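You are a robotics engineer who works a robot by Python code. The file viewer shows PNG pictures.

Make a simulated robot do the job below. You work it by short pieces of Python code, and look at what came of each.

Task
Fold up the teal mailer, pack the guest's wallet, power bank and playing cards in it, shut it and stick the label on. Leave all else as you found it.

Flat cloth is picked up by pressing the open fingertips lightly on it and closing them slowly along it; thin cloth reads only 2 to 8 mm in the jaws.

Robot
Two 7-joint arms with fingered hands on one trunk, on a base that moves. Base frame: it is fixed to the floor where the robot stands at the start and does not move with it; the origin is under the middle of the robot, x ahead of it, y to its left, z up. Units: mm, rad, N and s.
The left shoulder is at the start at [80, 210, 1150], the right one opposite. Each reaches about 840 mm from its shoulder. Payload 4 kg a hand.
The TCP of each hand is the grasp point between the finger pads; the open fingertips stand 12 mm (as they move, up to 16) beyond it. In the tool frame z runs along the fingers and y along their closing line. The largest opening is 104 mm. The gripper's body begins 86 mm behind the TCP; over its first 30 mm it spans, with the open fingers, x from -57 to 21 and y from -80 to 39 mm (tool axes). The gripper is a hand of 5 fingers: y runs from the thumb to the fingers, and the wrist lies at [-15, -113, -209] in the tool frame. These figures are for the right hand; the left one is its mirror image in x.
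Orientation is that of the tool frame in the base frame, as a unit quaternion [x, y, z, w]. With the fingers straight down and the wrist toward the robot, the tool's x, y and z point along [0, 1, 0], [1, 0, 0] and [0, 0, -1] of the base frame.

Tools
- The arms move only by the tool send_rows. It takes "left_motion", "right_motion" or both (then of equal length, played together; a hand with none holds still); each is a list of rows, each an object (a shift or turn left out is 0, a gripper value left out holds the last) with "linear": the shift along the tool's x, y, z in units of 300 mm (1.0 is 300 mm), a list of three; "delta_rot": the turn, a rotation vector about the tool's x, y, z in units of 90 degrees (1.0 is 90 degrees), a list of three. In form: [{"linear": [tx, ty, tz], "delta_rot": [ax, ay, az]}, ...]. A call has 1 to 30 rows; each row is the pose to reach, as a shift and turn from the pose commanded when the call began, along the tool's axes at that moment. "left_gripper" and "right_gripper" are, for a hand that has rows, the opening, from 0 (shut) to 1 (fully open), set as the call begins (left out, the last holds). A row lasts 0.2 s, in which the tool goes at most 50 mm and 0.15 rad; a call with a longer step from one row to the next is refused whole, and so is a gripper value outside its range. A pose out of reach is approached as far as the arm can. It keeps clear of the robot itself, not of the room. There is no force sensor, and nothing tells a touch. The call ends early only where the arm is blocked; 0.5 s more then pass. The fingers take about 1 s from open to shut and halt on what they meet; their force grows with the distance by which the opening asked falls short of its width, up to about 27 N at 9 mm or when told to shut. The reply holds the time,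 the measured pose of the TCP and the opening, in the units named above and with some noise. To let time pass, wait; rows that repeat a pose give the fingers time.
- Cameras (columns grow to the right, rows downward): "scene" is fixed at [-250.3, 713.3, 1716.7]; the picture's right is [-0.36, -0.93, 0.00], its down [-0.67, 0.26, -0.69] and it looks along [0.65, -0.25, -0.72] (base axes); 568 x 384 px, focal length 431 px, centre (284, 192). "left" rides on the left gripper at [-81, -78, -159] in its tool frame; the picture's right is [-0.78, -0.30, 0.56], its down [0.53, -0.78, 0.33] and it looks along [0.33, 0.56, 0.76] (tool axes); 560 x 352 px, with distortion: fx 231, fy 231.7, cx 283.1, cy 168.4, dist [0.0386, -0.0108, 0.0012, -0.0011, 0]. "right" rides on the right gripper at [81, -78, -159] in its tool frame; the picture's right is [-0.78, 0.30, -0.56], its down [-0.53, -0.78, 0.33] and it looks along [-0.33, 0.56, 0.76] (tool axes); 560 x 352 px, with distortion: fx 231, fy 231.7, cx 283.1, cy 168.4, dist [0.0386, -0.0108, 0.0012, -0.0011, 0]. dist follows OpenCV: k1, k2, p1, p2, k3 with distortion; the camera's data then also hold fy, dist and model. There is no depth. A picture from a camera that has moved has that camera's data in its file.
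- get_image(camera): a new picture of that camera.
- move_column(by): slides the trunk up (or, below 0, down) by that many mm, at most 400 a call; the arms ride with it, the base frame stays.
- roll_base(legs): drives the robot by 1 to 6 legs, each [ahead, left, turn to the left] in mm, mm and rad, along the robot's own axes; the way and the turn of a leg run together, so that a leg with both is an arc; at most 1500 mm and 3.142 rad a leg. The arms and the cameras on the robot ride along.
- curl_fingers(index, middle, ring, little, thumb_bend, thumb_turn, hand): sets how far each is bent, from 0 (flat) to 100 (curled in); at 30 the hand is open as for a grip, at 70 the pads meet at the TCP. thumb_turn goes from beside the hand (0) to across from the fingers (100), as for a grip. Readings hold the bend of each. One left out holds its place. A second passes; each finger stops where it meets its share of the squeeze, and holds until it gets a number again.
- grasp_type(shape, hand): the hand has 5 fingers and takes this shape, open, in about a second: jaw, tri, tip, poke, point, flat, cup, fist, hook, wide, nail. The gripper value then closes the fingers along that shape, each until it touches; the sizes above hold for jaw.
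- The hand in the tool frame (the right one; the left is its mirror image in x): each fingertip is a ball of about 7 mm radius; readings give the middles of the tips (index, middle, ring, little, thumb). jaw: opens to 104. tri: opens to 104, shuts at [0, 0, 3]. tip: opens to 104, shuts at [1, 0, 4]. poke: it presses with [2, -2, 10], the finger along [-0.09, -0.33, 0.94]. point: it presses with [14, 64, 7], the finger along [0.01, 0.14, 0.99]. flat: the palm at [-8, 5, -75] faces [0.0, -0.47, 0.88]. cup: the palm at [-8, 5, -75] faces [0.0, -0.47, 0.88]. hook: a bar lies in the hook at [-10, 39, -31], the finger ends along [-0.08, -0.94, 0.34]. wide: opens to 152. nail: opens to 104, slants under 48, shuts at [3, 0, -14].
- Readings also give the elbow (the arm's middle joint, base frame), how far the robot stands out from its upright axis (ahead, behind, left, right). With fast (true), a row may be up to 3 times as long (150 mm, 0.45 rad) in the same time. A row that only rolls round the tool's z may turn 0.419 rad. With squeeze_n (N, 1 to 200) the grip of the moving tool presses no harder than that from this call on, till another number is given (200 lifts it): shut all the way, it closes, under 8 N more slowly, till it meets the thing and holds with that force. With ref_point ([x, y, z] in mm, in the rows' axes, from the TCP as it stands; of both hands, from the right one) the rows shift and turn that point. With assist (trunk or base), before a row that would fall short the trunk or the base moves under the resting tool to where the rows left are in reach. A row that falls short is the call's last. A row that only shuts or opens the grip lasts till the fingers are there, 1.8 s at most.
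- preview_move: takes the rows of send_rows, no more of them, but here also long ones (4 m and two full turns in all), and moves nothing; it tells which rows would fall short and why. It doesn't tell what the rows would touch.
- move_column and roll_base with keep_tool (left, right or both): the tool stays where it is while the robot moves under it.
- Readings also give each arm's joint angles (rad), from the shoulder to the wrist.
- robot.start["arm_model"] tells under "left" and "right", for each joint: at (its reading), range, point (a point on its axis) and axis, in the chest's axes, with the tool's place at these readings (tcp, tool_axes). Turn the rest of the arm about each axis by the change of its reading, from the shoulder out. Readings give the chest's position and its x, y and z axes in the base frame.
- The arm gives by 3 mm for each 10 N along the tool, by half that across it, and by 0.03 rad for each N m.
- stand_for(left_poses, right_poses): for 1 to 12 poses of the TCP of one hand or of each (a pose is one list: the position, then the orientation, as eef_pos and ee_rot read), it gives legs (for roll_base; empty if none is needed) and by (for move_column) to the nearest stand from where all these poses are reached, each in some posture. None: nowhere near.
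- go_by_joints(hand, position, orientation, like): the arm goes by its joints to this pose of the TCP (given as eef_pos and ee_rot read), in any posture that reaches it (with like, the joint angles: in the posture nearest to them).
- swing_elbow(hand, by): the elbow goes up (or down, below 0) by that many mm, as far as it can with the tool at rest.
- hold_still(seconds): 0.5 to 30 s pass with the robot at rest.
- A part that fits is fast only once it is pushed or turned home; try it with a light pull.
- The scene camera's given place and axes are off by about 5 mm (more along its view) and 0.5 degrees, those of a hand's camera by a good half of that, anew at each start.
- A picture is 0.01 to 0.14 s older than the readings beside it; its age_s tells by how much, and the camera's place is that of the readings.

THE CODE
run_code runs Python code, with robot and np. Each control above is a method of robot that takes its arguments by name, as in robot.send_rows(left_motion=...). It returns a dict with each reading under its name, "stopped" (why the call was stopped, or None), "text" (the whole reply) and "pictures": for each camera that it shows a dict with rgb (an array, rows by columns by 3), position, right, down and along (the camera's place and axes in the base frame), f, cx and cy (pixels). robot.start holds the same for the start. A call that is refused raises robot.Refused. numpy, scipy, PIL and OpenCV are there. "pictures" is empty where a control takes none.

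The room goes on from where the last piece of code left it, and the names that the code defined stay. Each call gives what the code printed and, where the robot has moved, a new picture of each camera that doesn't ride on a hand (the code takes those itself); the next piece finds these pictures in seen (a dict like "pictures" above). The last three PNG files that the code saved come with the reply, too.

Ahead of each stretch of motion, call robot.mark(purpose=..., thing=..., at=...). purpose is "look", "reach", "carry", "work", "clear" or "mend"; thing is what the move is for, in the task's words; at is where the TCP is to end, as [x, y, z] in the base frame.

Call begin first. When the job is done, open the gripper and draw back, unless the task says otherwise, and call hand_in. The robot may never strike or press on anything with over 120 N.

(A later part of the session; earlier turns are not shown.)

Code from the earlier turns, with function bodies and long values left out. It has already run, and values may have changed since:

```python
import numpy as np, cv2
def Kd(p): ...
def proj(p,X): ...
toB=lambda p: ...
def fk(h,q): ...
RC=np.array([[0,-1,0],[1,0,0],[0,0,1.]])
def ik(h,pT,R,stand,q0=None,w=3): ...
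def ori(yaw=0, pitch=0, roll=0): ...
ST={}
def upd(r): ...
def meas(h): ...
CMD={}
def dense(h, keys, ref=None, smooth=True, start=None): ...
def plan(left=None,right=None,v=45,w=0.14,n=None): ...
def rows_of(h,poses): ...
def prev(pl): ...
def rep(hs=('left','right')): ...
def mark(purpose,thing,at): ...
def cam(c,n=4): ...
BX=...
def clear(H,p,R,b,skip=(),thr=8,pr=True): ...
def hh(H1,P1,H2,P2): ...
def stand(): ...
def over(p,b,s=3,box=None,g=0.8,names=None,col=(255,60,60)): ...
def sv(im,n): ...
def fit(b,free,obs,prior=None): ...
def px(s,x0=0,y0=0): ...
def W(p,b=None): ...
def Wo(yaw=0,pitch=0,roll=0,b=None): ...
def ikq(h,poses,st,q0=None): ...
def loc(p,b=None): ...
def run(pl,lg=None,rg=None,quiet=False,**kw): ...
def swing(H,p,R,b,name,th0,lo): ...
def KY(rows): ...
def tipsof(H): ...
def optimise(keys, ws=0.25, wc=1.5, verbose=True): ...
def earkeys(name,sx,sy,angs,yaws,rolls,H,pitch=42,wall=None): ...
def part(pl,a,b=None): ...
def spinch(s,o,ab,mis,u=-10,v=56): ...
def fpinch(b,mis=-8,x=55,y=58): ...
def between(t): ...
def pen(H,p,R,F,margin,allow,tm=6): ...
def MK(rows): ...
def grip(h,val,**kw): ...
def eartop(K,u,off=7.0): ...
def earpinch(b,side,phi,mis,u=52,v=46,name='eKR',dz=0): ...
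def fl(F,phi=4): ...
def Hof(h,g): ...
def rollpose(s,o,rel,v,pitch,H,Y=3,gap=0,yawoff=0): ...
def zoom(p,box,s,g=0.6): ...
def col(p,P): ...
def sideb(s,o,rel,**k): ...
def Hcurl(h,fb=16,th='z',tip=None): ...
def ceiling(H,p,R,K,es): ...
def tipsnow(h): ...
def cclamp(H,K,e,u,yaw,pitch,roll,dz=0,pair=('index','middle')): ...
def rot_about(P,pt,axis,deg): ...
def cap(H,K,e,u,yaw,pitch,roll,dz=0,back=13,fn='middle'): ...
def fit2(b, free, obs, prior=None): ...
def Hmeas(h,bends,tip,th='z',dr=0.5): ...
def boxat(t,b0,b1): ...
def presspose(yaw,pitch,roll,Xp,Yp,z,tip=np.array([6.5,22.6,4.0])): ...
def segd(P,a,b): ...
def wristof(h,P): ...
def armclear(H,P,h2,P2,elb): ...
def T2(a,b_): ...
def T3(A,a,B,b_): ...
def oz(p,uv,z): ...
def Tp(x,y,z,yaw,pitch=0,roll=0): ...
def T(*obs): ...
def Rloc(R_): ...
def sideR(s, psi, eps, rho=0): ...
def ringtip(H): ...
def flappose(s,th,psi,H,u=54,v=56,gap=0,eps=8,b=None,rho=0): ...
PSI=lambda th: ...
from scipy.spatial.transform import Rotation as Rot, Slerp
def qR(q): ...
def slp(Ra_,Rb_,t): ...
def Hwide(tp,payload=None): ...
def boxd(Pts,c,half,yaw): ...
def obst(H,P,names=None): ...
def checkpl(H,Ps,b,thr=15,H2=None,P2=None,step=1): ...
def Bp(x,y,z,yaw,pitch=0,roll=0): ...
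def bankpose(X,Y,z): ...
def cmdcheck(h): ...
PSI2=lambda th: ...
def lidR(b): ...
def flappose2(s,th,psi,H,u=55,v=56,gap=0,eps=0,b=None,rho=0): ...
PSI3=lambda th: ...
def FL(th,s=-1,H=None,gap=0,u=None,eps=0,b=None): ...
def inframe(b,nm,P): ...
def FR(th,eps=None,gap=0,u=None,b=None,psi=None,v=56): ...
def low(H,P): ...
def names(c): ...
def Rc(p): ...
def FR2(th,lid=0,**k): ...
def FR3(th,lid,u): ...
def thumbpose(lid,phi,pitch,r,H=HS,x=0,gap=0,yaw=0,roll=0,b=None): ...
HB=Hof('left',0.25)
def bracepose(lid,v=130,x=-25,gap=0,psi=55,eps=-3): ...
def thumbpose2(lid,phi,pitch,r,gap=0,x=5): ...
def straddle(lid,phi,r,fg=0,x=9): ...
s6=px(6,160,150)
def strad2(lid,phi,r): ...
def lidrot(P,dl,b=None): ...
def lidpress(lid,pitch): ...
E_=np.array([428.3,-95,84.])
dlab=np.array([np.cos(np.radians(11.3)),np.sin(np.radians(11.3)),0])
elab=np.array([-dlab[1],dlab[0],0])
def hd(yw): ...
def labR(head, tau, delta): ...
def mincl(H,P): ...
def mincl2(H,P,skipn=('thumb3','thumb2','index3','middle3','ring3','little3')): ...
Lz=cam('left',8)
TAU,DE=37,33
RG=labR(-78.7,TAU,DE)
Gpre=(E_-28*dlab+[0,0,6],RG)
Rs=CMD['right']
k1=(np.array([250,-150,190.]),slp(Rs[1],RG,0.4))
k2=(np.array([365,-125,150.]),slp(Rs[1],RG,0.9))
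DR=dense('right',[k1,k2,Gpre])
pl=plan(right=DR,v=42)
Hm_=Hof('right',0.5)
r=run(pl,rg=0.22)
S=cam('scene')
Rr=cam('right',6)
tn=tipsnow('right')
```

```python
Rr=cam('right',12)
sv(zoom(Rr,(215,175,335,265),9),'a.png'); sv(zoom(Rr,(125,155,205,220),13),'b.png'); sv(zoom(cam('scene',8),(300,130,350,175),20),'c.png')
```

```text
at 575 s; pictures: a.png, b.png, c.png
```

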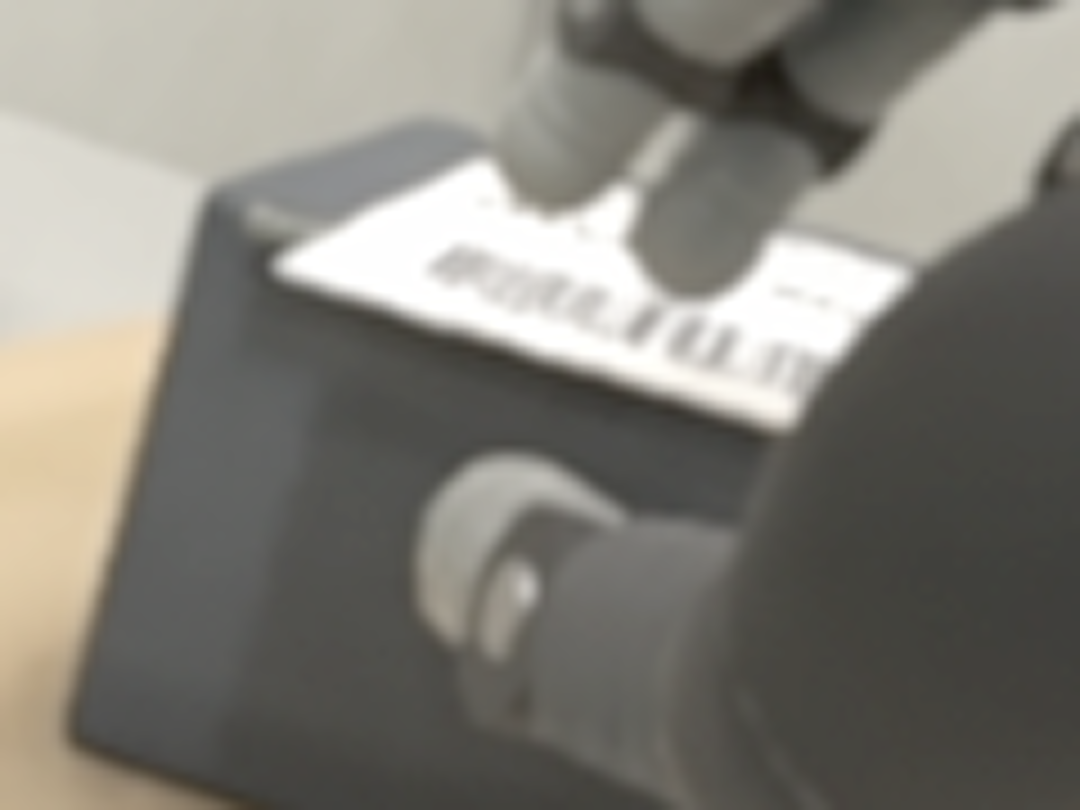

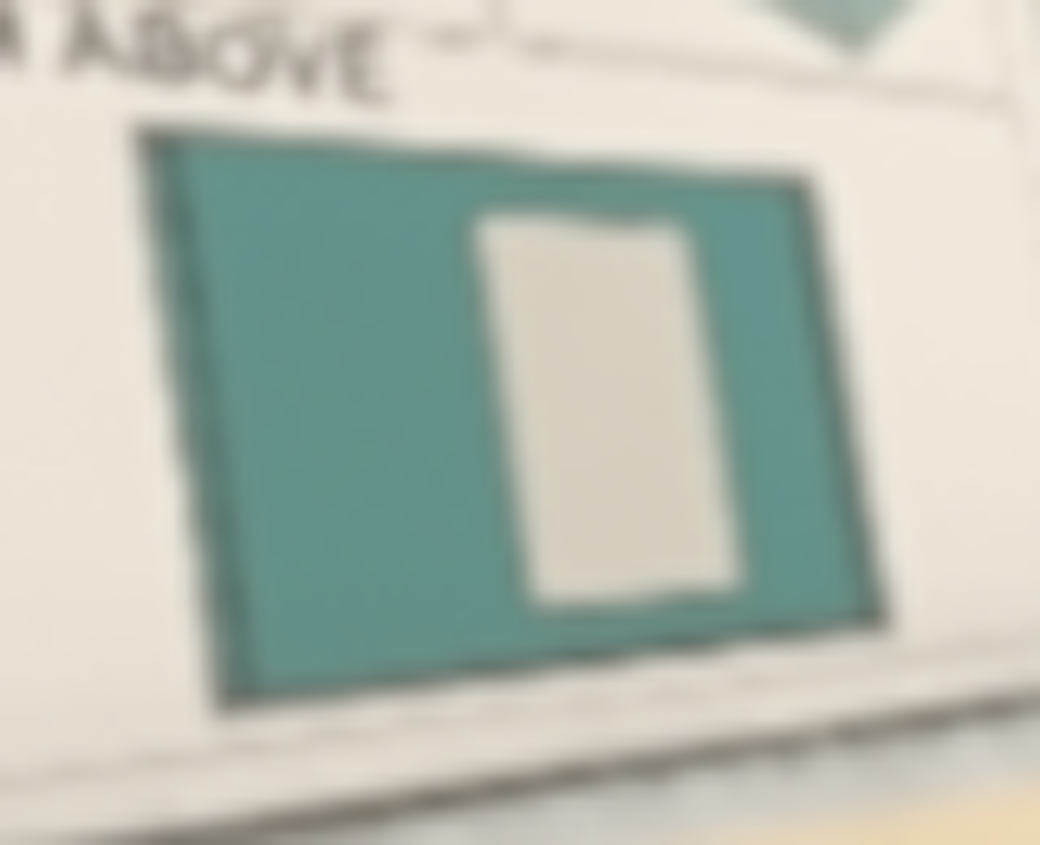

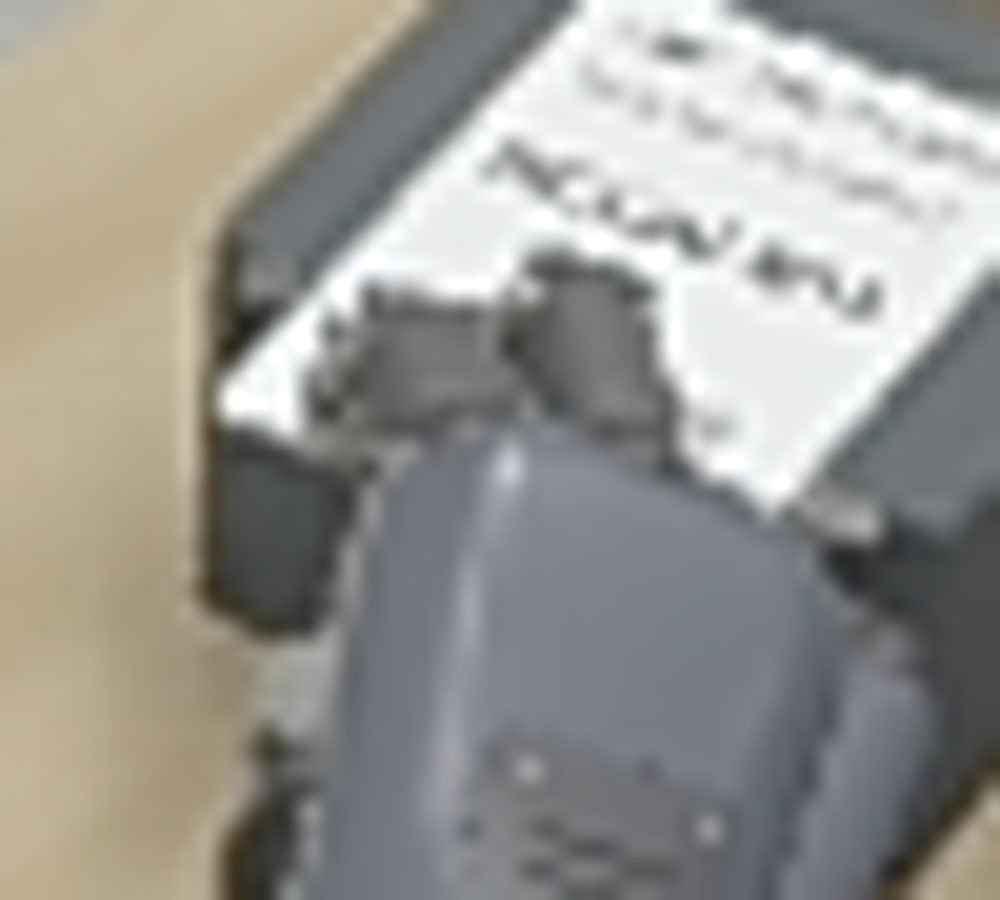

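```python
pa=px(9,215,175); pb=px(13,125,155); pc=px(20,300,130)
def labf(P): d=np.atleast_2d(P)-E_; return np.c_[d@dlab,d@elab,d[:,2]]
P,e=T((Rr,pa(268,267)),(S,pc(212,405))); print('BL',P.round(1),e,labf(P).round(1))
P,e=T((Rr,pa(205,195)),(S,pc(222,235))); print('disp corner',P.round(1),e,labf(P).round(1))
P,e=T((Rr,pa(250,215)),(S,pc(250,290))); print('bar end',P.round(1),e,labf(P).round(1))
for z in (82,84,86): print(z,labf(oz(Rr,pa(268,267),z)).round(1),labf(oz(Rr,pa(790,433),z)).round(1))
e_=meas('right')[0]-CMD['right'][0]; print(labf(tn[0]+e_).round(1))
print('tips proj',[( (proj(Rr,toB(q+e_))[0]-[215,175]+.5)*9).round(0) for q in tn[0][[0,1,4]]])
K_,d_=Kd(Rr)
und=lambda pts: cv2.undistortPoints(np.array([pb(*q) for q in pts],float).reshape(-1,1,2),np.array(K_,float),np.array(d_,float)).reshape(-1,2)
Hh,_=cv2.findHomography(und([(133,124),(811,176),(891,630),(218,717)]),np.array([[-120,79],[120,79],[120,-79],[-120,-79]],float))
print(cv2.perspectiveTransform(und([(470,211),(688,225),(747,590),(533,608)]).reshape(-1,1,2),Hh).reshape(-1,2).round(1))
```

```text
BL [422.9 -55.4  83.1] [0.9 0.9] [[ 2.5 39.9 -0.9]]
disp corner [453.3 -29.5  81. ] [1.4 1.4] [[37.3 59.3 -3. ]]
bar end [446.  -40.7  82.1] [1.9 1.9] [[28.  49.8 -1.9]]
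82 [[ 8.  42.2 -2. ]] [[  5.7 -18.4  -2. ]]
84 [[-0.2 40.   0. ]] [[ -2.4 -18.4   0. ]]
86 [[-8.4 37.8  2. ]] [[-10.5 -18.4   2. ]]
[[-16.7   9.6  25.5]
 [ -9.2  -5.6  20.5]
 [-56.7 -51.5  24.5]
 [-57.4 -64.5  23.5]
 [-36.1   1.4  -6.5]]
tips proj [array([571., 131.]), array([716., 214.]), array([527., 528.])]
[[-20.   59.9]
 [ 62.   59.1]
 [ 60.8 -60.6]
 [-20.1 -59.4]]
at 575 s; pictures: none, as the robot has not moved
```

```python
p0,R0_=CMD['right']
lv=lambda a,b_,c: a*dlab+b_*elab+np.array([0,0,c])
keys=[(p0+lv(18,-1,-6),R0_),(p0+lv(42,-1.5,-6.5),R0_),(p0+lv(48,-1.5,-3),R0_),(p0+lv(48,-1.5,1),R0_)]
pl=plan(right=dense('right',keys),v=14); print(len(pl['right'])); prev(pl)
Ht=Hof('right',0.22); m=~np.isin(Ht[1],['ring3','ring2','little3','little2']); Ht=(Ht[0][m],Ht[1][m])
print(mincl(Ht,keys[1]),mincl(Ht,keys[-1]))
mark('reach','label',keys[-1][0]); r=run(pl)
S=cam('scene'); Rr=cam('right',6)
tn=tipsnow('right'); e_=meas('right')[0]-CMD['right'][0]; print(labf(tn[0][[0,1,4]]+e_).round(1))
sv(zoom(Rr,(190,150,350,290),7),'a.png'); sv(zoom(S,(280,110,380,200),10),'b.png')
```

```text
5
preview 5 rows: every row is in reach
right fingertips at the last pose, as now bent (base frame): [[572.0, 271.0, 950.0], [564.0, 256.0, 944.0], [499.0, 268.0, 948.0], [488.0, 261.0, 947.0], [554.0, 282.0, 918.0]]
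oR:26(camera) oR:35(camera)
right at [447.8 -92.9  93.3] err [-0.4 -0.3  2.3] rot err deg [ 0.2 -0.1 -0. ] w 23.3 elb [ 400.1 -515.4  196. ] q [-0.33, 0.21, -0.12, 0.99, -1.7, -1.41, 2.31]
[[29.3  7.8 27. ]
 [36.9 -7.4 21. ]
 [ 9.9 -0.5 -5. ]]
at 577 s; pictures: scene, a.png, b.png
```

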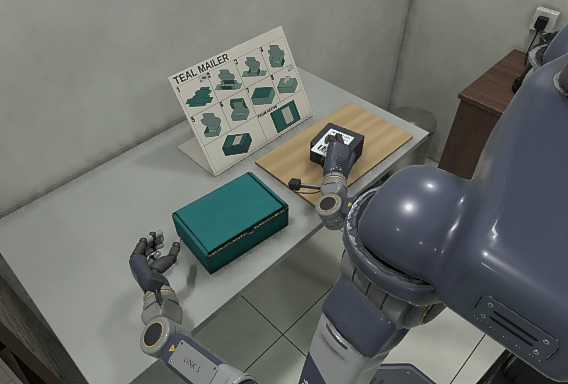

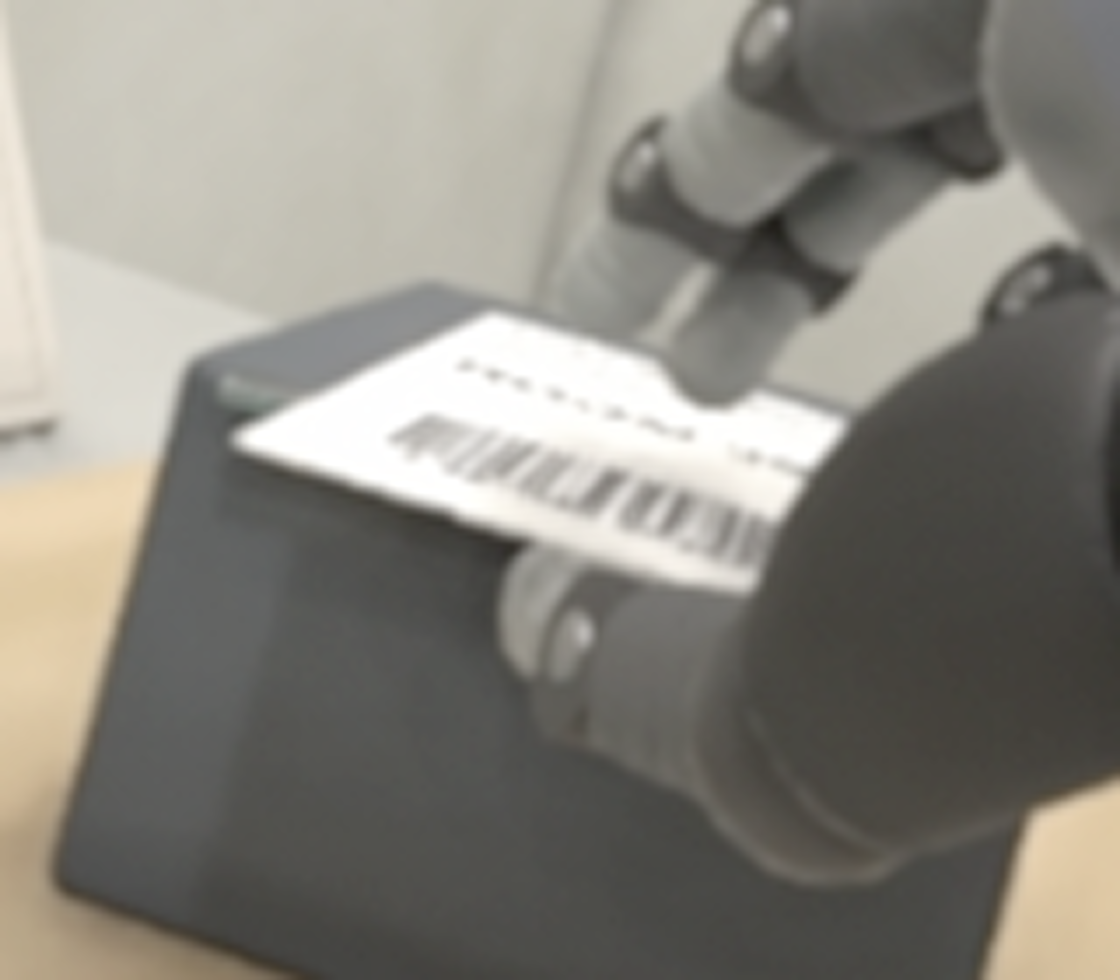

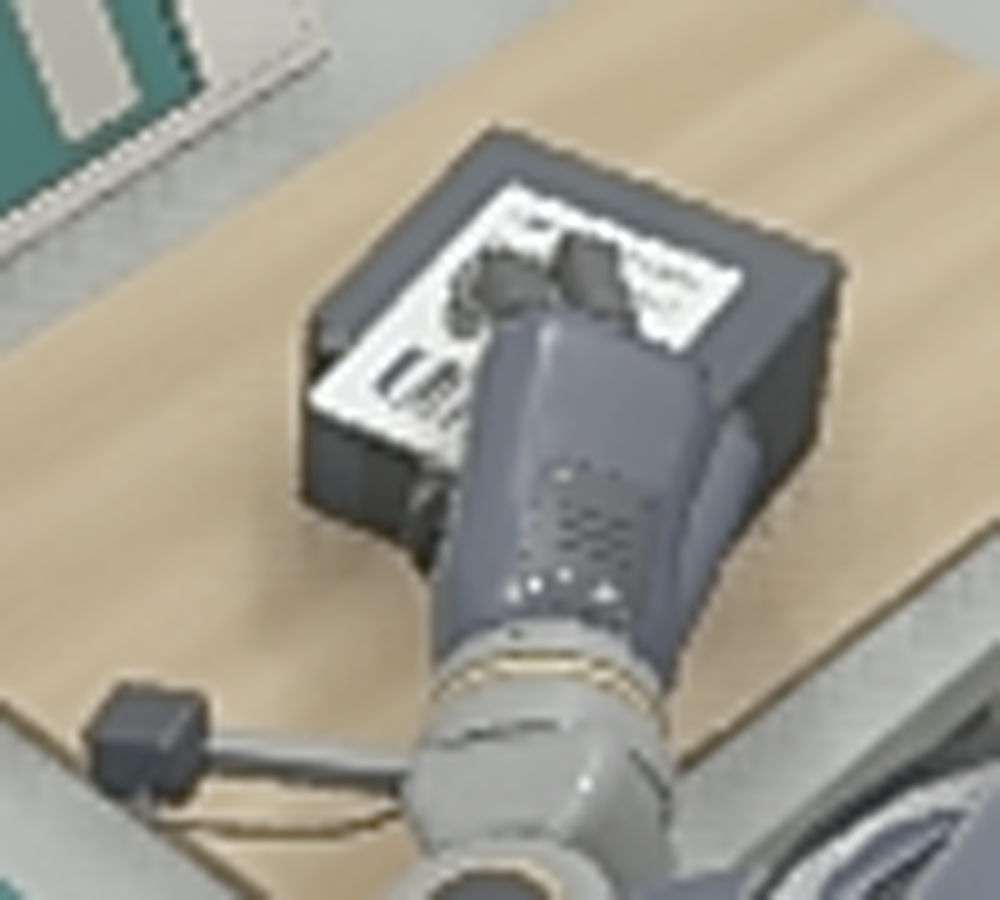

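```python
print((proj(Rr,toB(E_+lv(2.5,39.9,-0.9)))[0]-[190,150]+.5)*7)
mark('work','label',CMD['right'][0])
r=grip('right',0.0,squeeze_n=12)
S=cam('scene'); Rr=cam('right',6); rep(['right'])
tn=tipsnow('right'); e_=meas('right')[0]-CMD['right'][0]; print(tn[1].round(1), labf(tn[0][[0,1,4]]+e_).round(1))
sv(zoom(Rr,(190,150,350,290),7),'a.png'); sv(zoom(S,(280,110,380,200),10),'b.png')
```

```text
[229.1 456.4]
right width 2.8 [71.0, 70.0, 98.0, 99.0, 68.0, 100.0]
right at [448.2 -93.3  93.6] err [ 0.  -0.7  2.6] rot err deg [ 0.2 -0.3 -0. ] w 2.8 elb [ 400.1 -515.4  196. ] q [-0.33, 0.21, -0.12, 0.99, -1.7, -1.41, 2.31]
[[  8.    5.9   1.2]
 [ -7.6   7.    2.7]
 [-24.9  -5.1 -61.3]
 [-35.8  -6.8 -67. ]
 [  0.1  -5.2   0.3]] [[20.7  5.1 16.3]
 [29.2 -7.1 11.3]
 [16.9 -2.   5.3]]
at 579 s; pictures: scene, a.png, b.png
```

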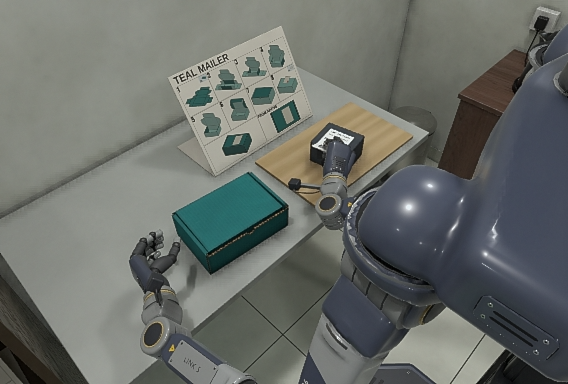

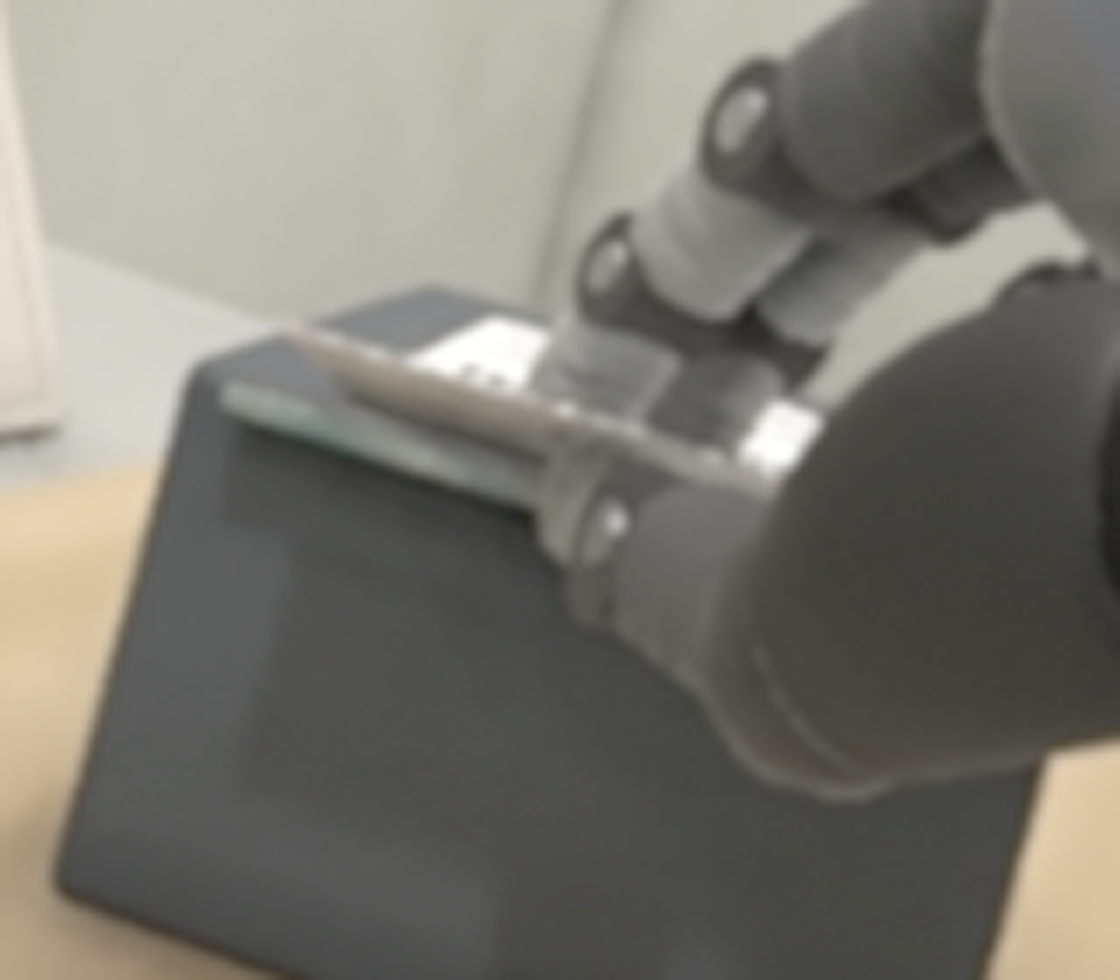

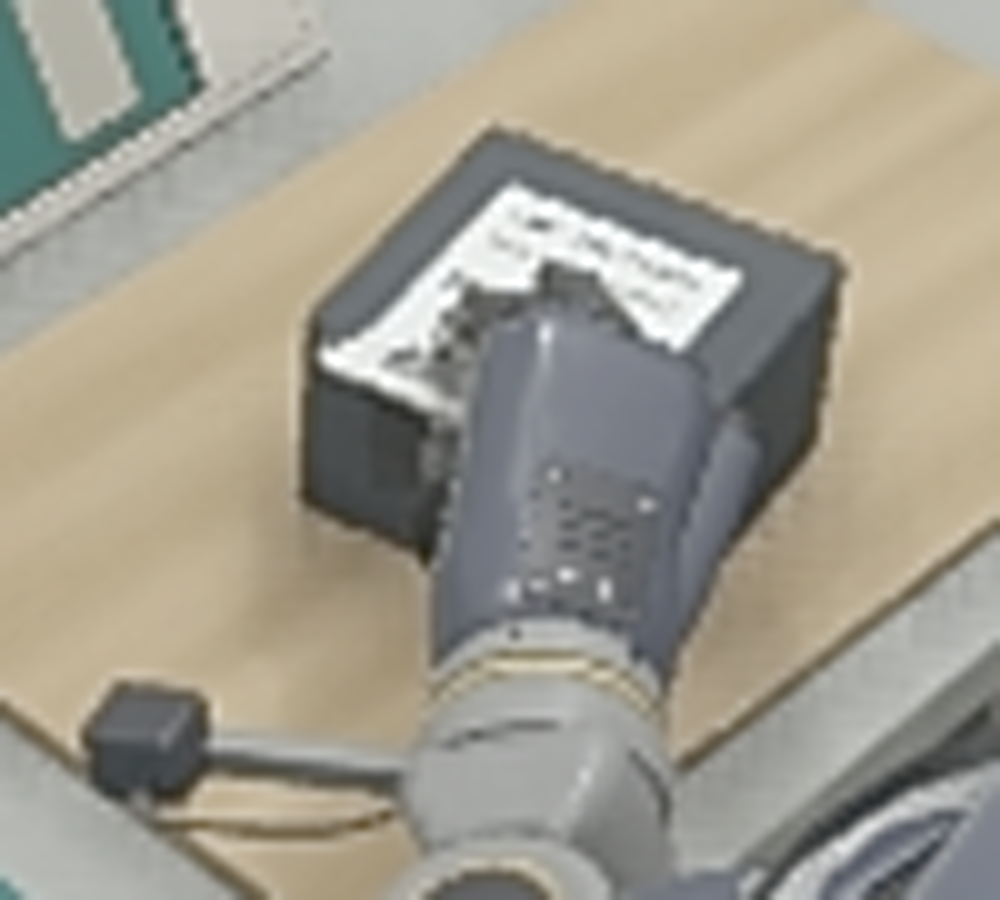

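```python
p0,R0_=CMD['right']
P1=(p0+lv(17,0,38),R0_)
mark('work','label',P1[0]); r=run(plan(right=dense('right',[P1]),v=9))
S=cam('scene'); Rr=cam('right',6)
sv(zoom(Rr,(170,150,370,340),5),'a.png'); sv(zoom(S,(280,100,380,190),10),'b.png')
```

```text
right at [464.  -89.7 133.3] err [-0.9 -0.5  4.3] rot err deg [ 0.3 -0.2  0.1] w 0.1 elb [ 404.1 -527.7  192.9] q [-0.29, 0.16, -0.1, 1.18, -1.7, -1.34, 2.17]
at 581 s; pictures: scene, a.png, b.png
```

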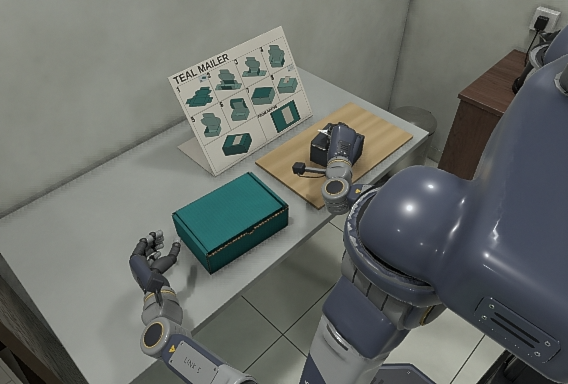

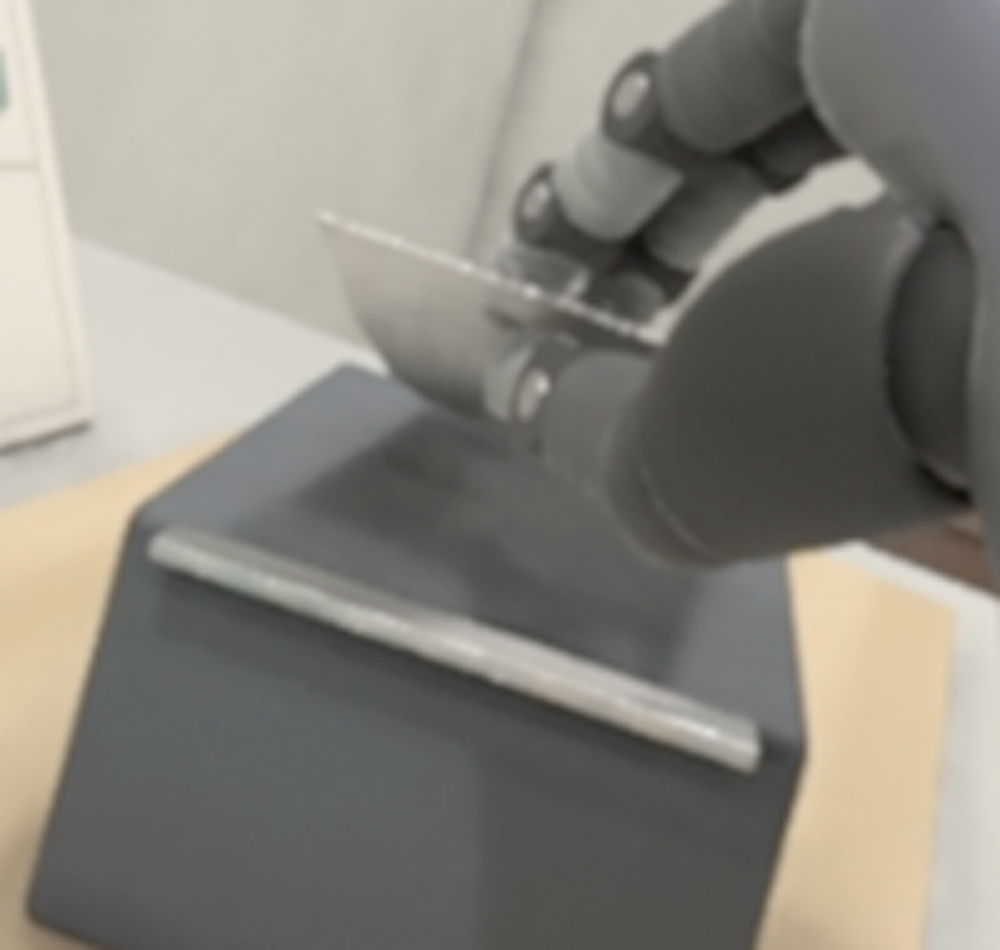

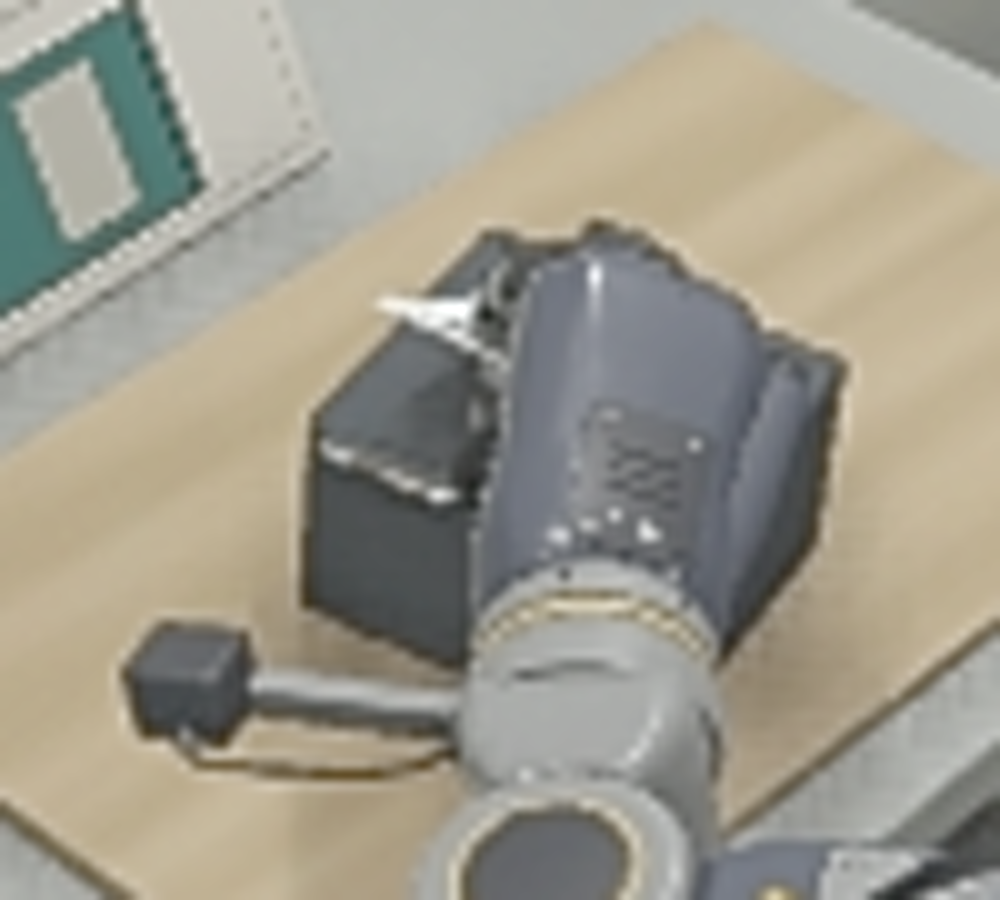

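```python
S0=S
b=fit(BX,['x','y','yaw'],[(S,'floor',(-118,-76.5),s6(303,748)),(S,'F',(115,79),s6(292,637)),(S,'oL',(76.5,79.5),s6(70,385))])
sv(over(S,BX,7,(165,160,300,285)),'a.png')
RL=labR(BX['yaw'],TAU,DE)
Hov=(W([20.5,-32,180]),RL)
p0,R0_=CMD['right']
kR=[(p0+lv(8,0,40),R0_),(np.array([400,-100,205.]),slp(R0_,RL,0.3)),(np.array([230,-100,200.]),slp(R0_,RL,0.85)),Hov]
HLp=Hof('left',0.15)
def lpress(X,Y,z,yaw=-62,pitch=28,roll=0,H=None):
    H=H or HLp; Rm=Wo(yaw,pitch,roll); t_=tipsof(H); mid=(t_['index'][:3]+t_['middle'][:3])/2
    p=W([X,Y,0])-Rm@mid; P=(p,Rm); lz=low(H,P); return (p+[0,0,z-lz[0]],Rm),lz[1]
for pt in (28,15,5,-5):
    P,nm=lpress(20,35,82,pitch=pt); Pl=(W([20.5,-40,101]),RL); print(pt,nm,hh(HLp,P,Ht,Pl)); ikq('left',[('press',P)],stand(),np.array([0,0.6,-0.5,1.2,-0.5,-0.8,0.5]))
```

```text
{'x': 121.4, 'y': -62.6, 'yaw': -6.1} rms 0.23
28 thumb3 (32, np.str_('index3'), np.str_('middle3'))
   press err 0 [0.34, 0.68, -0.54, 0.83, 1.48, -1.13, -1.5] elb [ -79. -396.  250.] wr [-58. -96. 231.] d 533
15 thumb3 (33, np.str_('index2'), np.str_('middle3'))
   press err 0 [0.38, 0.79, -0.81, 0.88, 1.38, -1.07, -1.23] elb [-100. -375.  272.] wr [-26. -84. 269.] d 525
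5 thumb3 (33, np.str_('thumb2'), np.str_('index3'))
   press err 0 [0.35, 0.89, -0.95, 0.87, 1.31, -1.07, -1.05] elb [-104. -352.  295.] wr [  4. -72. 293.] d 527
-5 index3 (33, np.str_('thumb2'), np.str_('index3'))
   press err 0 [0.28, 0.99, -1.06, 0.82, 1.25, -1.12, -0.89] elb [ -96. -327.  322.] wr [ 39. -58. 313.] d 534
at 581 s; pictures: a.png
```

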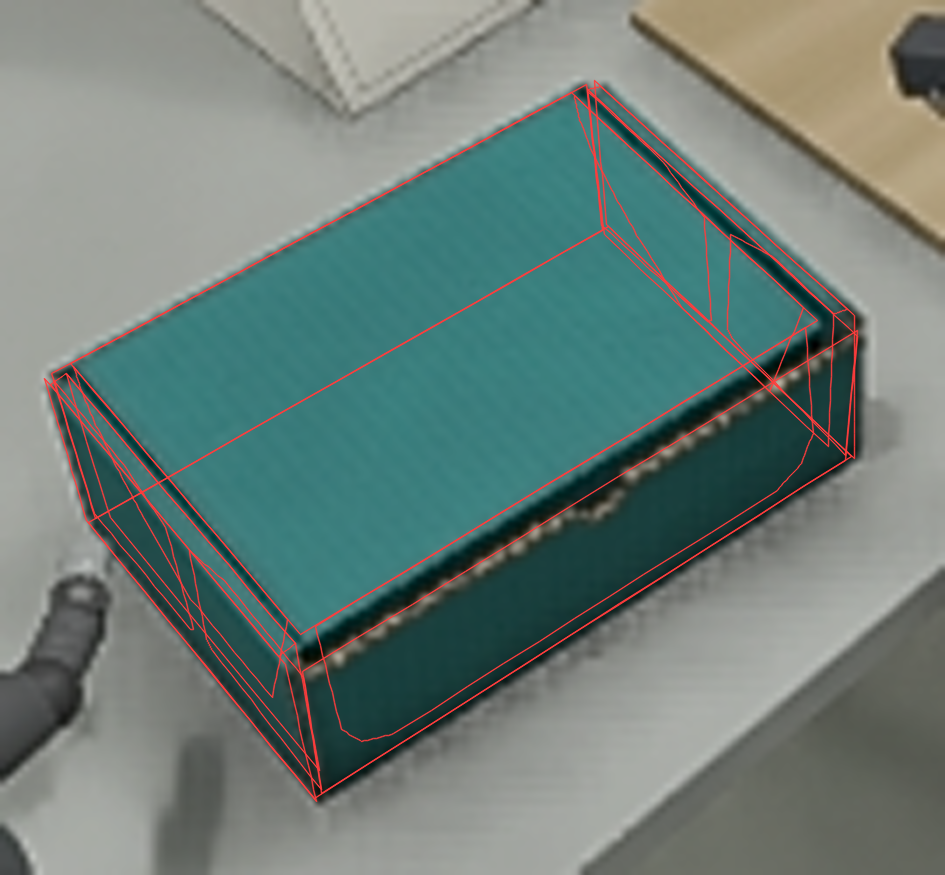

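```python
s7=px(7,165,160)
b=fit(BX,['x','y','yaw','lid'],[(S,'floor',(-118,-76.5),s7(317,799)),(S,'floor',(118,-76.5),s7(857,461)),(S,'F',(115,79),s7(304,674)),(S,'F',(-115,79),s7(861,337)),(S,'oL',(76.5,79.5),s7(47,379)),(S,'lid',(-107.5,149),s7(299,640)),(S,'lid',(107.5,149),s7(822,327)),(S,'lid',(107.5,0),s7(572,92)),(S,'lid',(-107.5,0),s7(74,367))])
BX.update(b)
RL=labR(BX['yaw'],TAU,DE); Hov=(W([20.5,-32,180]),RL)
kR=[(p0+lv(8,0,40),R0_),(np.array([400,-100,205.]),slp(R0_,RL,0.3)),(np.array([230,-100,200.]),slp(R0_,RL,0.85)),Hov]
LH=(W([-75,45,135]),Wo(-62,12,0)); Ls=CMD['left']
kL=[(W([-150,5,160]),slp(Ls[1],LH[1],0.5)),LH]
pl=plan(left=dense('left',kL),right=dense('right',kR),v=36); print(len(pl['left']))
for i,(A,B) in enumerate(zip(pl['right'],pl['left'])): print(i,A[0].round(0),mincl(Ht,A),'|',loc(B[0]).round(0),mincl(HLp,B),hh(Ht,A,HLp,B)[0])
prev(pl)
```

```text
{'x': 121.2, 'y': -63.3, 'yaw': -6.6, 'lid': 92.5} rms 0.27
17
0 [469. -88. 143.] F:76(wrist) | [-176.  -24.  138.] oL:65(thumb3) 299
1 [472. -88. 162.] F:88(wrist) | [-175.  -21.  143.] oL:67(thumb3) 305
2 [469. -89. 179.] F:110(wrist) | [-173.  -18.  147.] oL:69(thumb3) 311
3 [450. -93. 193.] F:132(wrist) | [-170.  -14.  151.] oL:71(thumb3) 311
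4 [424. -98. 202.] F:148(wrist) | [-166.  -10.  155.] oL:72(thumb3) 308
5 [ 399. -100.  205.] F:159(wrist) | [-162.   -6.  157.] oL:72(thumb3) 306
6 [ 375. -100.  205.] sR:157(thumb2) | [-157.   -1.  159.] oL:71(thumb3) 306
7 [ 350. -100.  204.] oR:141(thumb3) | [-152.    3.  160.] oL:70(thumb3) 308
8 [ 324. -100.  204.] oR:125(thumb3) | [-146.    8.  160.] oL:68(thumb3) 309
9 [ 297. -100.  203.] oR:110(thumb3) | [-139.   13.  159.] oL:64(thumb3) 289
10 [ 269. -100.  202.] sR:99(thumb3) | [-131.   18.  157.] oL:61(thumb3) 255
11 [ 242. -100.  201.] sR:92(thumb3) | [-121.   23.  154.] sL:56(thumb3) 221
12 [ 214. -100.  198.] sR:91(thumb3) | [-110.   29.  150.] sL:52(thumb3) 182
13 [187. -99. 193.] lid:89(thumb3) | [-98.  34. 146.] sL:47(thumb3) 142
14 [165. -98. 187.] lid:83(thumb3) | [-88.  39. 141.] iL:45(thumb3) 112
15 [149. -98. 183.] lid:79(thumb3) | [-80.  43. 138.] lid:42(thumb3) 91
16 [138. -97. 180.] lid:76(thumb3) | [-75.  45. 135.] lid:40(thumb3) 77
preview 17 rows: left hand would fall short: row 4, 5, 6, 7, 8, 9, 10, 11, 12, 13, 14, 15, 16, 17 (row 4: joint 1 at its end (1 is at the shoulder); short by 6.0 mm and 0.122 rad; another posture of the arm reaches the last pose; with assist the robot looks for a place from which the rows are in reach)
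left fingertips at the last pose, as now bent (base frame): [[482.0, 649.0, 978.0], [494.0, 661.0, 978.0], [506.0, 673.0, 982.0], [515.0, 685.0, 994.0], [457.0, 681.0, 970.0]]
right fingertips at the last pose, as now bent (base frame): [[423.0, 560.0, 1026.0], [433.0, 550.0, 1020.0], [409.0, 489.0, 1045.0], [414.0, 477.0, 1043.0], [421.0, 553.0, 1014.0]]
at 581 s; pictures: scene
```

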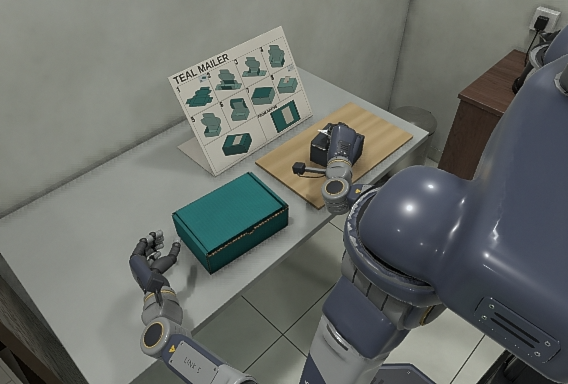

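```python
qL=np.array(ST['left_joint angles']); st=stand()
def fkT(h,q):
    p,R_,pts=fk(h,q); return (RC@p+st,RC@R_),pts@RC.T+st
print(fkT('left',qL)[0][0],CMD['left'][0])
for nm,LHx in [('hover',LH),('high',(W([-110,40,185]),Wo(-62,15,0)))]:
  for q0 in ([0.38,0.79,-0.81,0.88,-1.76,1.07,1.91],[0.38,0.79,-0.81,0.88,1.38,-1.07,-1.23]):
    q,e,pts=ik('left',*LHx,st,np.array(q0)); print(nm,q.round(2),round(e))
    for t in np.linspace(0,1,9)[1:-1]:
        P,pts=fkT('left',qL+(q-qL)*t); print('   ',P[0].round(0),mincl(HB,P),'elb',pts[3].round(0))
```

```text
[-55.2 -72.2 139.5] [-57.  -68.5 135. ]
hover [ 0.6  1.1 -1.3  0.8 -1.2  1.   1.8] 0
    [  51. -155.   40.] table:-12(palm) elb [-123. -593.  217.]
    [ 187. -199.   32.] table:-16(palm) elb [ -61. -597.  199.]
    [ 305. -200.   90.] F:4(palm) elb [  -7. -566.  193.]
    [ 375. -177.  169.] F:37(flange) elb [  23. -509.  199.]
    [ 393. -144.  222.] F:41(wrist) elb [  19. -441.  218.]
    [356. -98. 226.] lid:98(wrist) elb [ -21. -380.  252.]
    [248. -44. 186.] sR:81(thumb3) elb [ -89. -343.  299.]
hover [ 0.5  1.  -0.9  0.8  1.5 -1.2 -1.3] 0
    [ -40. -113.   20.] table:-14(palm) elb [-128. -593.  218.]
    [  32. -146.  -65.] table:-18(thenar) elb [ -69. -600.  201.]
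    [ 136. -150.  -91.] table:-18(palm) elb [ -17. -578.  193.]
    [ 226. -124.  -62.] table:-20(thenar) elb [  17. -530.  195.]
    [268. -81.  -0.] lid:-22(flange) elb [  22. -469.  208.]
    [249. -41.  61.] K:-10(little1) elb [  -5. -410.  232.]
    [172. -14. 106.] lid:9(thumb3) elb [ -60. -366.  268.]
high [ 0.7  1.2 -1.3  0.8 -1.1  1.1  1.8] 0
    [  52. -153.   47.] F:-11(index1) elb [-120. -594.  216.]
    [ 189. -189.   52.] table:-14(palm) elb [ -54. -595.  198.]
    [ 300. -181.  124.] F:-16(palm) elb [  -0. -560.  193.]
    [ 360. -152.  215.] F:36(wrist) elb [  26. -497.  201.]
    [ 369. -119.  277.] F:68(wrist) elb [  14. -426.  225.]
    [327. -78. 284.] lid:135(wrist) elb [ -36. -367.  263.]
    [215. -31. 242.] lid:138(thumb3) elb [-113. -338.  316.]
high [ 0.6  1.  -0.9  0.8  1.6 -1.3 -1.3] 0
    [ -40. -112.   21.] table:-14(palm) elb [-125. -594.  217.]
    [  34. -139.  -58.] table:-19(thenar) elb [ -63. -600.  200.]
    [ 140. -134.  -75.] table:-19(palm) elb [ -10. -573.  193.]
    [227. -98. -32.] F:-19(palm) elb [  21. -520.  197.]
    [260. -52.  42.] lid:-17(thenar) elb [  19. -455.  213.]
    [230. -15. 112.] K:12(ring3) elb [ -18. -396.  241.]
    [144.   1. 158.] lid:60(thumb3) elb [ -83. -359.  281.]
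at 581 s; pictures: none, as the robot has not moved
```

```python
P_,pts=fkT('left',qL); sh,el,wr=pts[1],pts[3],pts[5]; print(sh.round(0),el.round(0),wr.round(0))
ax=(wr-sh)/np.linalg.norm(wr-sh)
for a in range(-90,91,15): print(a,(Rot.from_rotvec(ax*np.radians(a)).apply(el-sh)).round(0))
def pv(h,keys,v=40):
    pl_=plan(**{h:dense(h,keys)},v=v); ps=pl_[h]; idx=np.unique(np.linspace(0,len(ps)-1,min(len(ps),30)).round().astype(int))
    t=robot.preview_move(**{h+'_motion':rows_of(h,[ps[i] for i in idx])})['text']; return len(ps),t[:t.find('fingertips')][:260]
for nm,ks in {'back':[(Ls[0]+[30,-70,30],Ls[1]),(W([-140,-40,175]),slp(Ls[1],LH[1],0.6)),LH],
 'right':[(Ls[0]+[60,-30,35],sideR(-1,50,5)),(W([-100,0,170]),slp(Ls[1],LH[1],0.6)),LH],
 'rollfirst':[(Ls[0]+[10,-10,25],Wo(-30,55,0)),(W([-120,10,165]),Wo(-50,30,0)),LH],
 'pitchfwd':[(Ls[0]+[30,-10,35],Wo(-10,65,0)),(W([-100,20,160]),Wo(-35,40,0)),LH]}.items(): print(nm,pv('left',ks))
```

```text
[ -11. -558.  493.] [-178. -555.  244.] [-190. -268.  153.]
-90 [  58.  120. -269.]
-75 [  33.   84. -287.]
-60 [  -0.   53. -296.]
-45 [ -40.   27. -297.]
-30 [ -83.   10. -289.]
-15 [-126.    2. -273.]
0 [-167.    4. -250.]
15 [-203.   15. -221.]
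30 [-231.   35. -189.]
45 [-249.   63. -156.]
60 [-257.   96. -124.]
75 [-253.  133.  -95.]
90 [-238.  170.  -71.]
back (19, 'left hand would fall short: row 11, 12, 13, 14, 15, 16, 17, 18, 19 (row 11: joint 1 at its end (1 is at the shoulder); short by 9.0 mm and 0.14 rad; another posture of the arm reaches the last pose; with assist the robot looks for a place from which the rows a')
right (21, 'every row is in reach\nleft ')
rollfirst (20, 'left hand would fall short: row 14, 15, 16, 17, 18, 19, 20 (row 14: joint 1 at its end (1 is at the shoulder); short by 7.0 mm and 0.052 rad; another posture of the arm reaches the last pose; with assist the robot looks for a place from which the rows are in r')
pitchfwd (23, 'every row is in reach\nleft ')
at 581 s; pictures: scene
```

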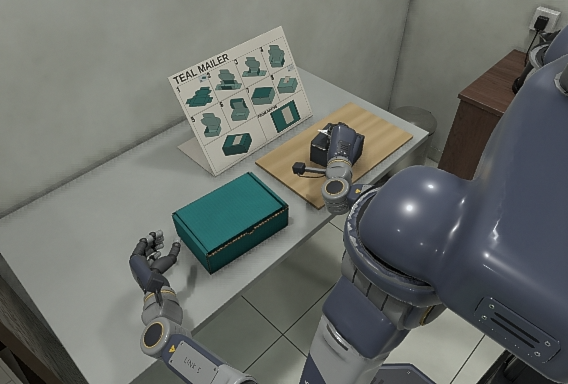

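```python
kL=[(Ls[0]+[60,-30,35],sideR(-1,50,5)),(W([-100,0,170]),slp(Ls[1],LH[1],0.6)),LH]
pl=plan(left=dense('left',kL),right=dense('right',kR),v=40); print(len(pl['left']))
for i,(A,B) in enumerate(zip(pl['right'],pl['left'])): print(i,A[0].round(0),'|',loc(B[0]).round(0),mincl(HLp,B),hh(Ht,A,HLp,B))
prev(pl)
```

```text
21
0 [468. -89. 141.] | [-160.  -32.  144.] oL:57(ring3) (279, np.str_('camera'), np.str_('thumb3'))
1 [472. -88. 156.] | [-139.  -40.  156.] oL:48(little3) (261, np.str_('camera'), np.str_('thumb3'))
2 [472. -88. 172.] | [-118.  -48.  168.] oL:43(little3) (242, np.str_('camera'), np.str_('thumb3'))
3 [465. -90. 183.] | [-111.  -48.  170.] sL:44(little3) (239, np.str_('camera'), np.str_('thumb3'))
4 [448. -93. 193.] | [-108.  -46.  170.] sL:46(little3) (237, np.str_('camera'), np.str_('thumb3'))
5 [428. -97. 201.] | [-106.  -43.  170.] oL:49(little3) (234, np.str_('camera'), np.str_('thumb3'))
6 [ 407. -100.  205.] | [-105.  -39.  170.] sL:53(little3) (234, np.str_('camera'), np.str_('thumb3'))
7 [ 388. -100.  205.] | [-104.  -35.  170.] oL:57(little3) (238, np.str_('camera'), np.str_('thumb3'))
8 [ 369. -100.  205.] | [-104.  -29.  170.] oL:61(little3) (243, np.str_('camera'), np.str_('thumb3'))
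9 [ 350. -100.  204.] | [-104.  -23.  170.] oL:64(little3) (249, np.str_('camera'), np.str_('thumb3'))
10 [ 330. -100.  204.] | [-103.  -17.  170.] sL:67(ring3) (256, np.str_('camera'), np.str_('thumb3'))
11 [ 309. -100.  203.] | [-103.  -11.  170.] sL:69(ring3) (257, np.str_('camera'), np.str_('camera'))
12 [ 287. -100.  203.] | [-101.   -4.  170.] sL:71(thumb3) (242, np.str_('thumb3'), np.str_('index3'))
13 [ 266. -100.  202.] | [-99.   2. 170.] sL:71(thumb3) (218, np.str_('thumb3'), np.str_('index3'))
14 [ 243. -100.  201.] | [-96.   8. 167.] sL:68(thumb3) (195, np.str_('thumb3'), np.str_('index3'))
15 [ 220. -100.  199.] | [-93.  16. 163.] sL:64(thumb3) (170, np.str_('index3'), np.str_('index3'))
16 [197. -99. 195.] | [-88.  23. 156.] sL:58(thumb3) (141, np.str_('index3'), np.str_('index1'))
17 [176. -99. 190.] | [-84.  31. 149.] sL:53(thumb3) (116, np.str_('index3'), np.str_('index1'))
18 [159. -98. 186.] | [-80.  37. 143.] lid:47(thumb3) (99, np.str_('index3'), np.str_('index1'))
19 [147. -98. 182.] | [-77.  42. 138.] lid:43(thumb3) (86, np.str_('index3'), np.str_('index1'))
20 [138. -97. 180.] | [-75.  45. 135.] lid:40(thumb3) (77, np.str_('index3'), np.str_('palm'))
preview 21 rows: every row is in reach
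left fingertips at the last pose, as now bent (base frame): [[482.0, 649.0, 978.0], [494.0, 661.0, 978.0], [506.0, 673.0, 982.0], [515.0, 685.0, 994.0], [457.0, 681.0, 970.0]]
right fingertips at the last pose, as now bent (base frame): [[423.0, 560.0, 1026.0], [433.0, 550.0, 1020.0], [409.0, 489.0, 1045.0], [414.0, 477.0, 1043.0], [421.0, 553.0, 1014.0]]
at 581 s; pictures: scene
```

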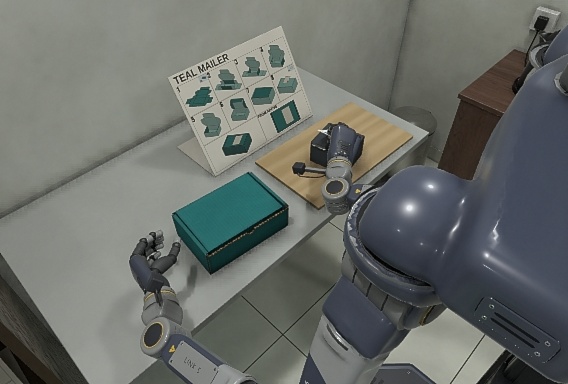

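```python
mark('carry','label',Hov[0])
r=run(pl,lg=0.15)
S=cam('scene',6); Rr=cam('right',6); L=cam('left',6)
sv(over(S,BX,5,(130,110,330,300),names=['lid']),'a.png'); sv(over(Rr,BX,2,names=['lid']),'b.png'); sv(over(L,BX,2,names=['lid']),'c.png')
```

```text
left at [ 54.9 -10.1 135.8] err [ 3.  -0.2  0.8] rot err deg [-0.2  0.2 -0.1] w 15.2 elb [ -18.5 -341.1  282.2] q [0.05, 0.86, 0.27, 0.79, -2.5, 1.52, 1.7]
right at [136.2 -97.7 180.2] err [-1.6 -0.2  0.2] rot err deg [ 0.1 -0.2  0.3] w 0.0 elb [ 417.4 -560.7  195.5] q [-0.44, 0.05, -0.18, 1.45, -2.06, -0.32, 2.4]
at 586 s; pictures: scene, a.png, b.png, c.png
```

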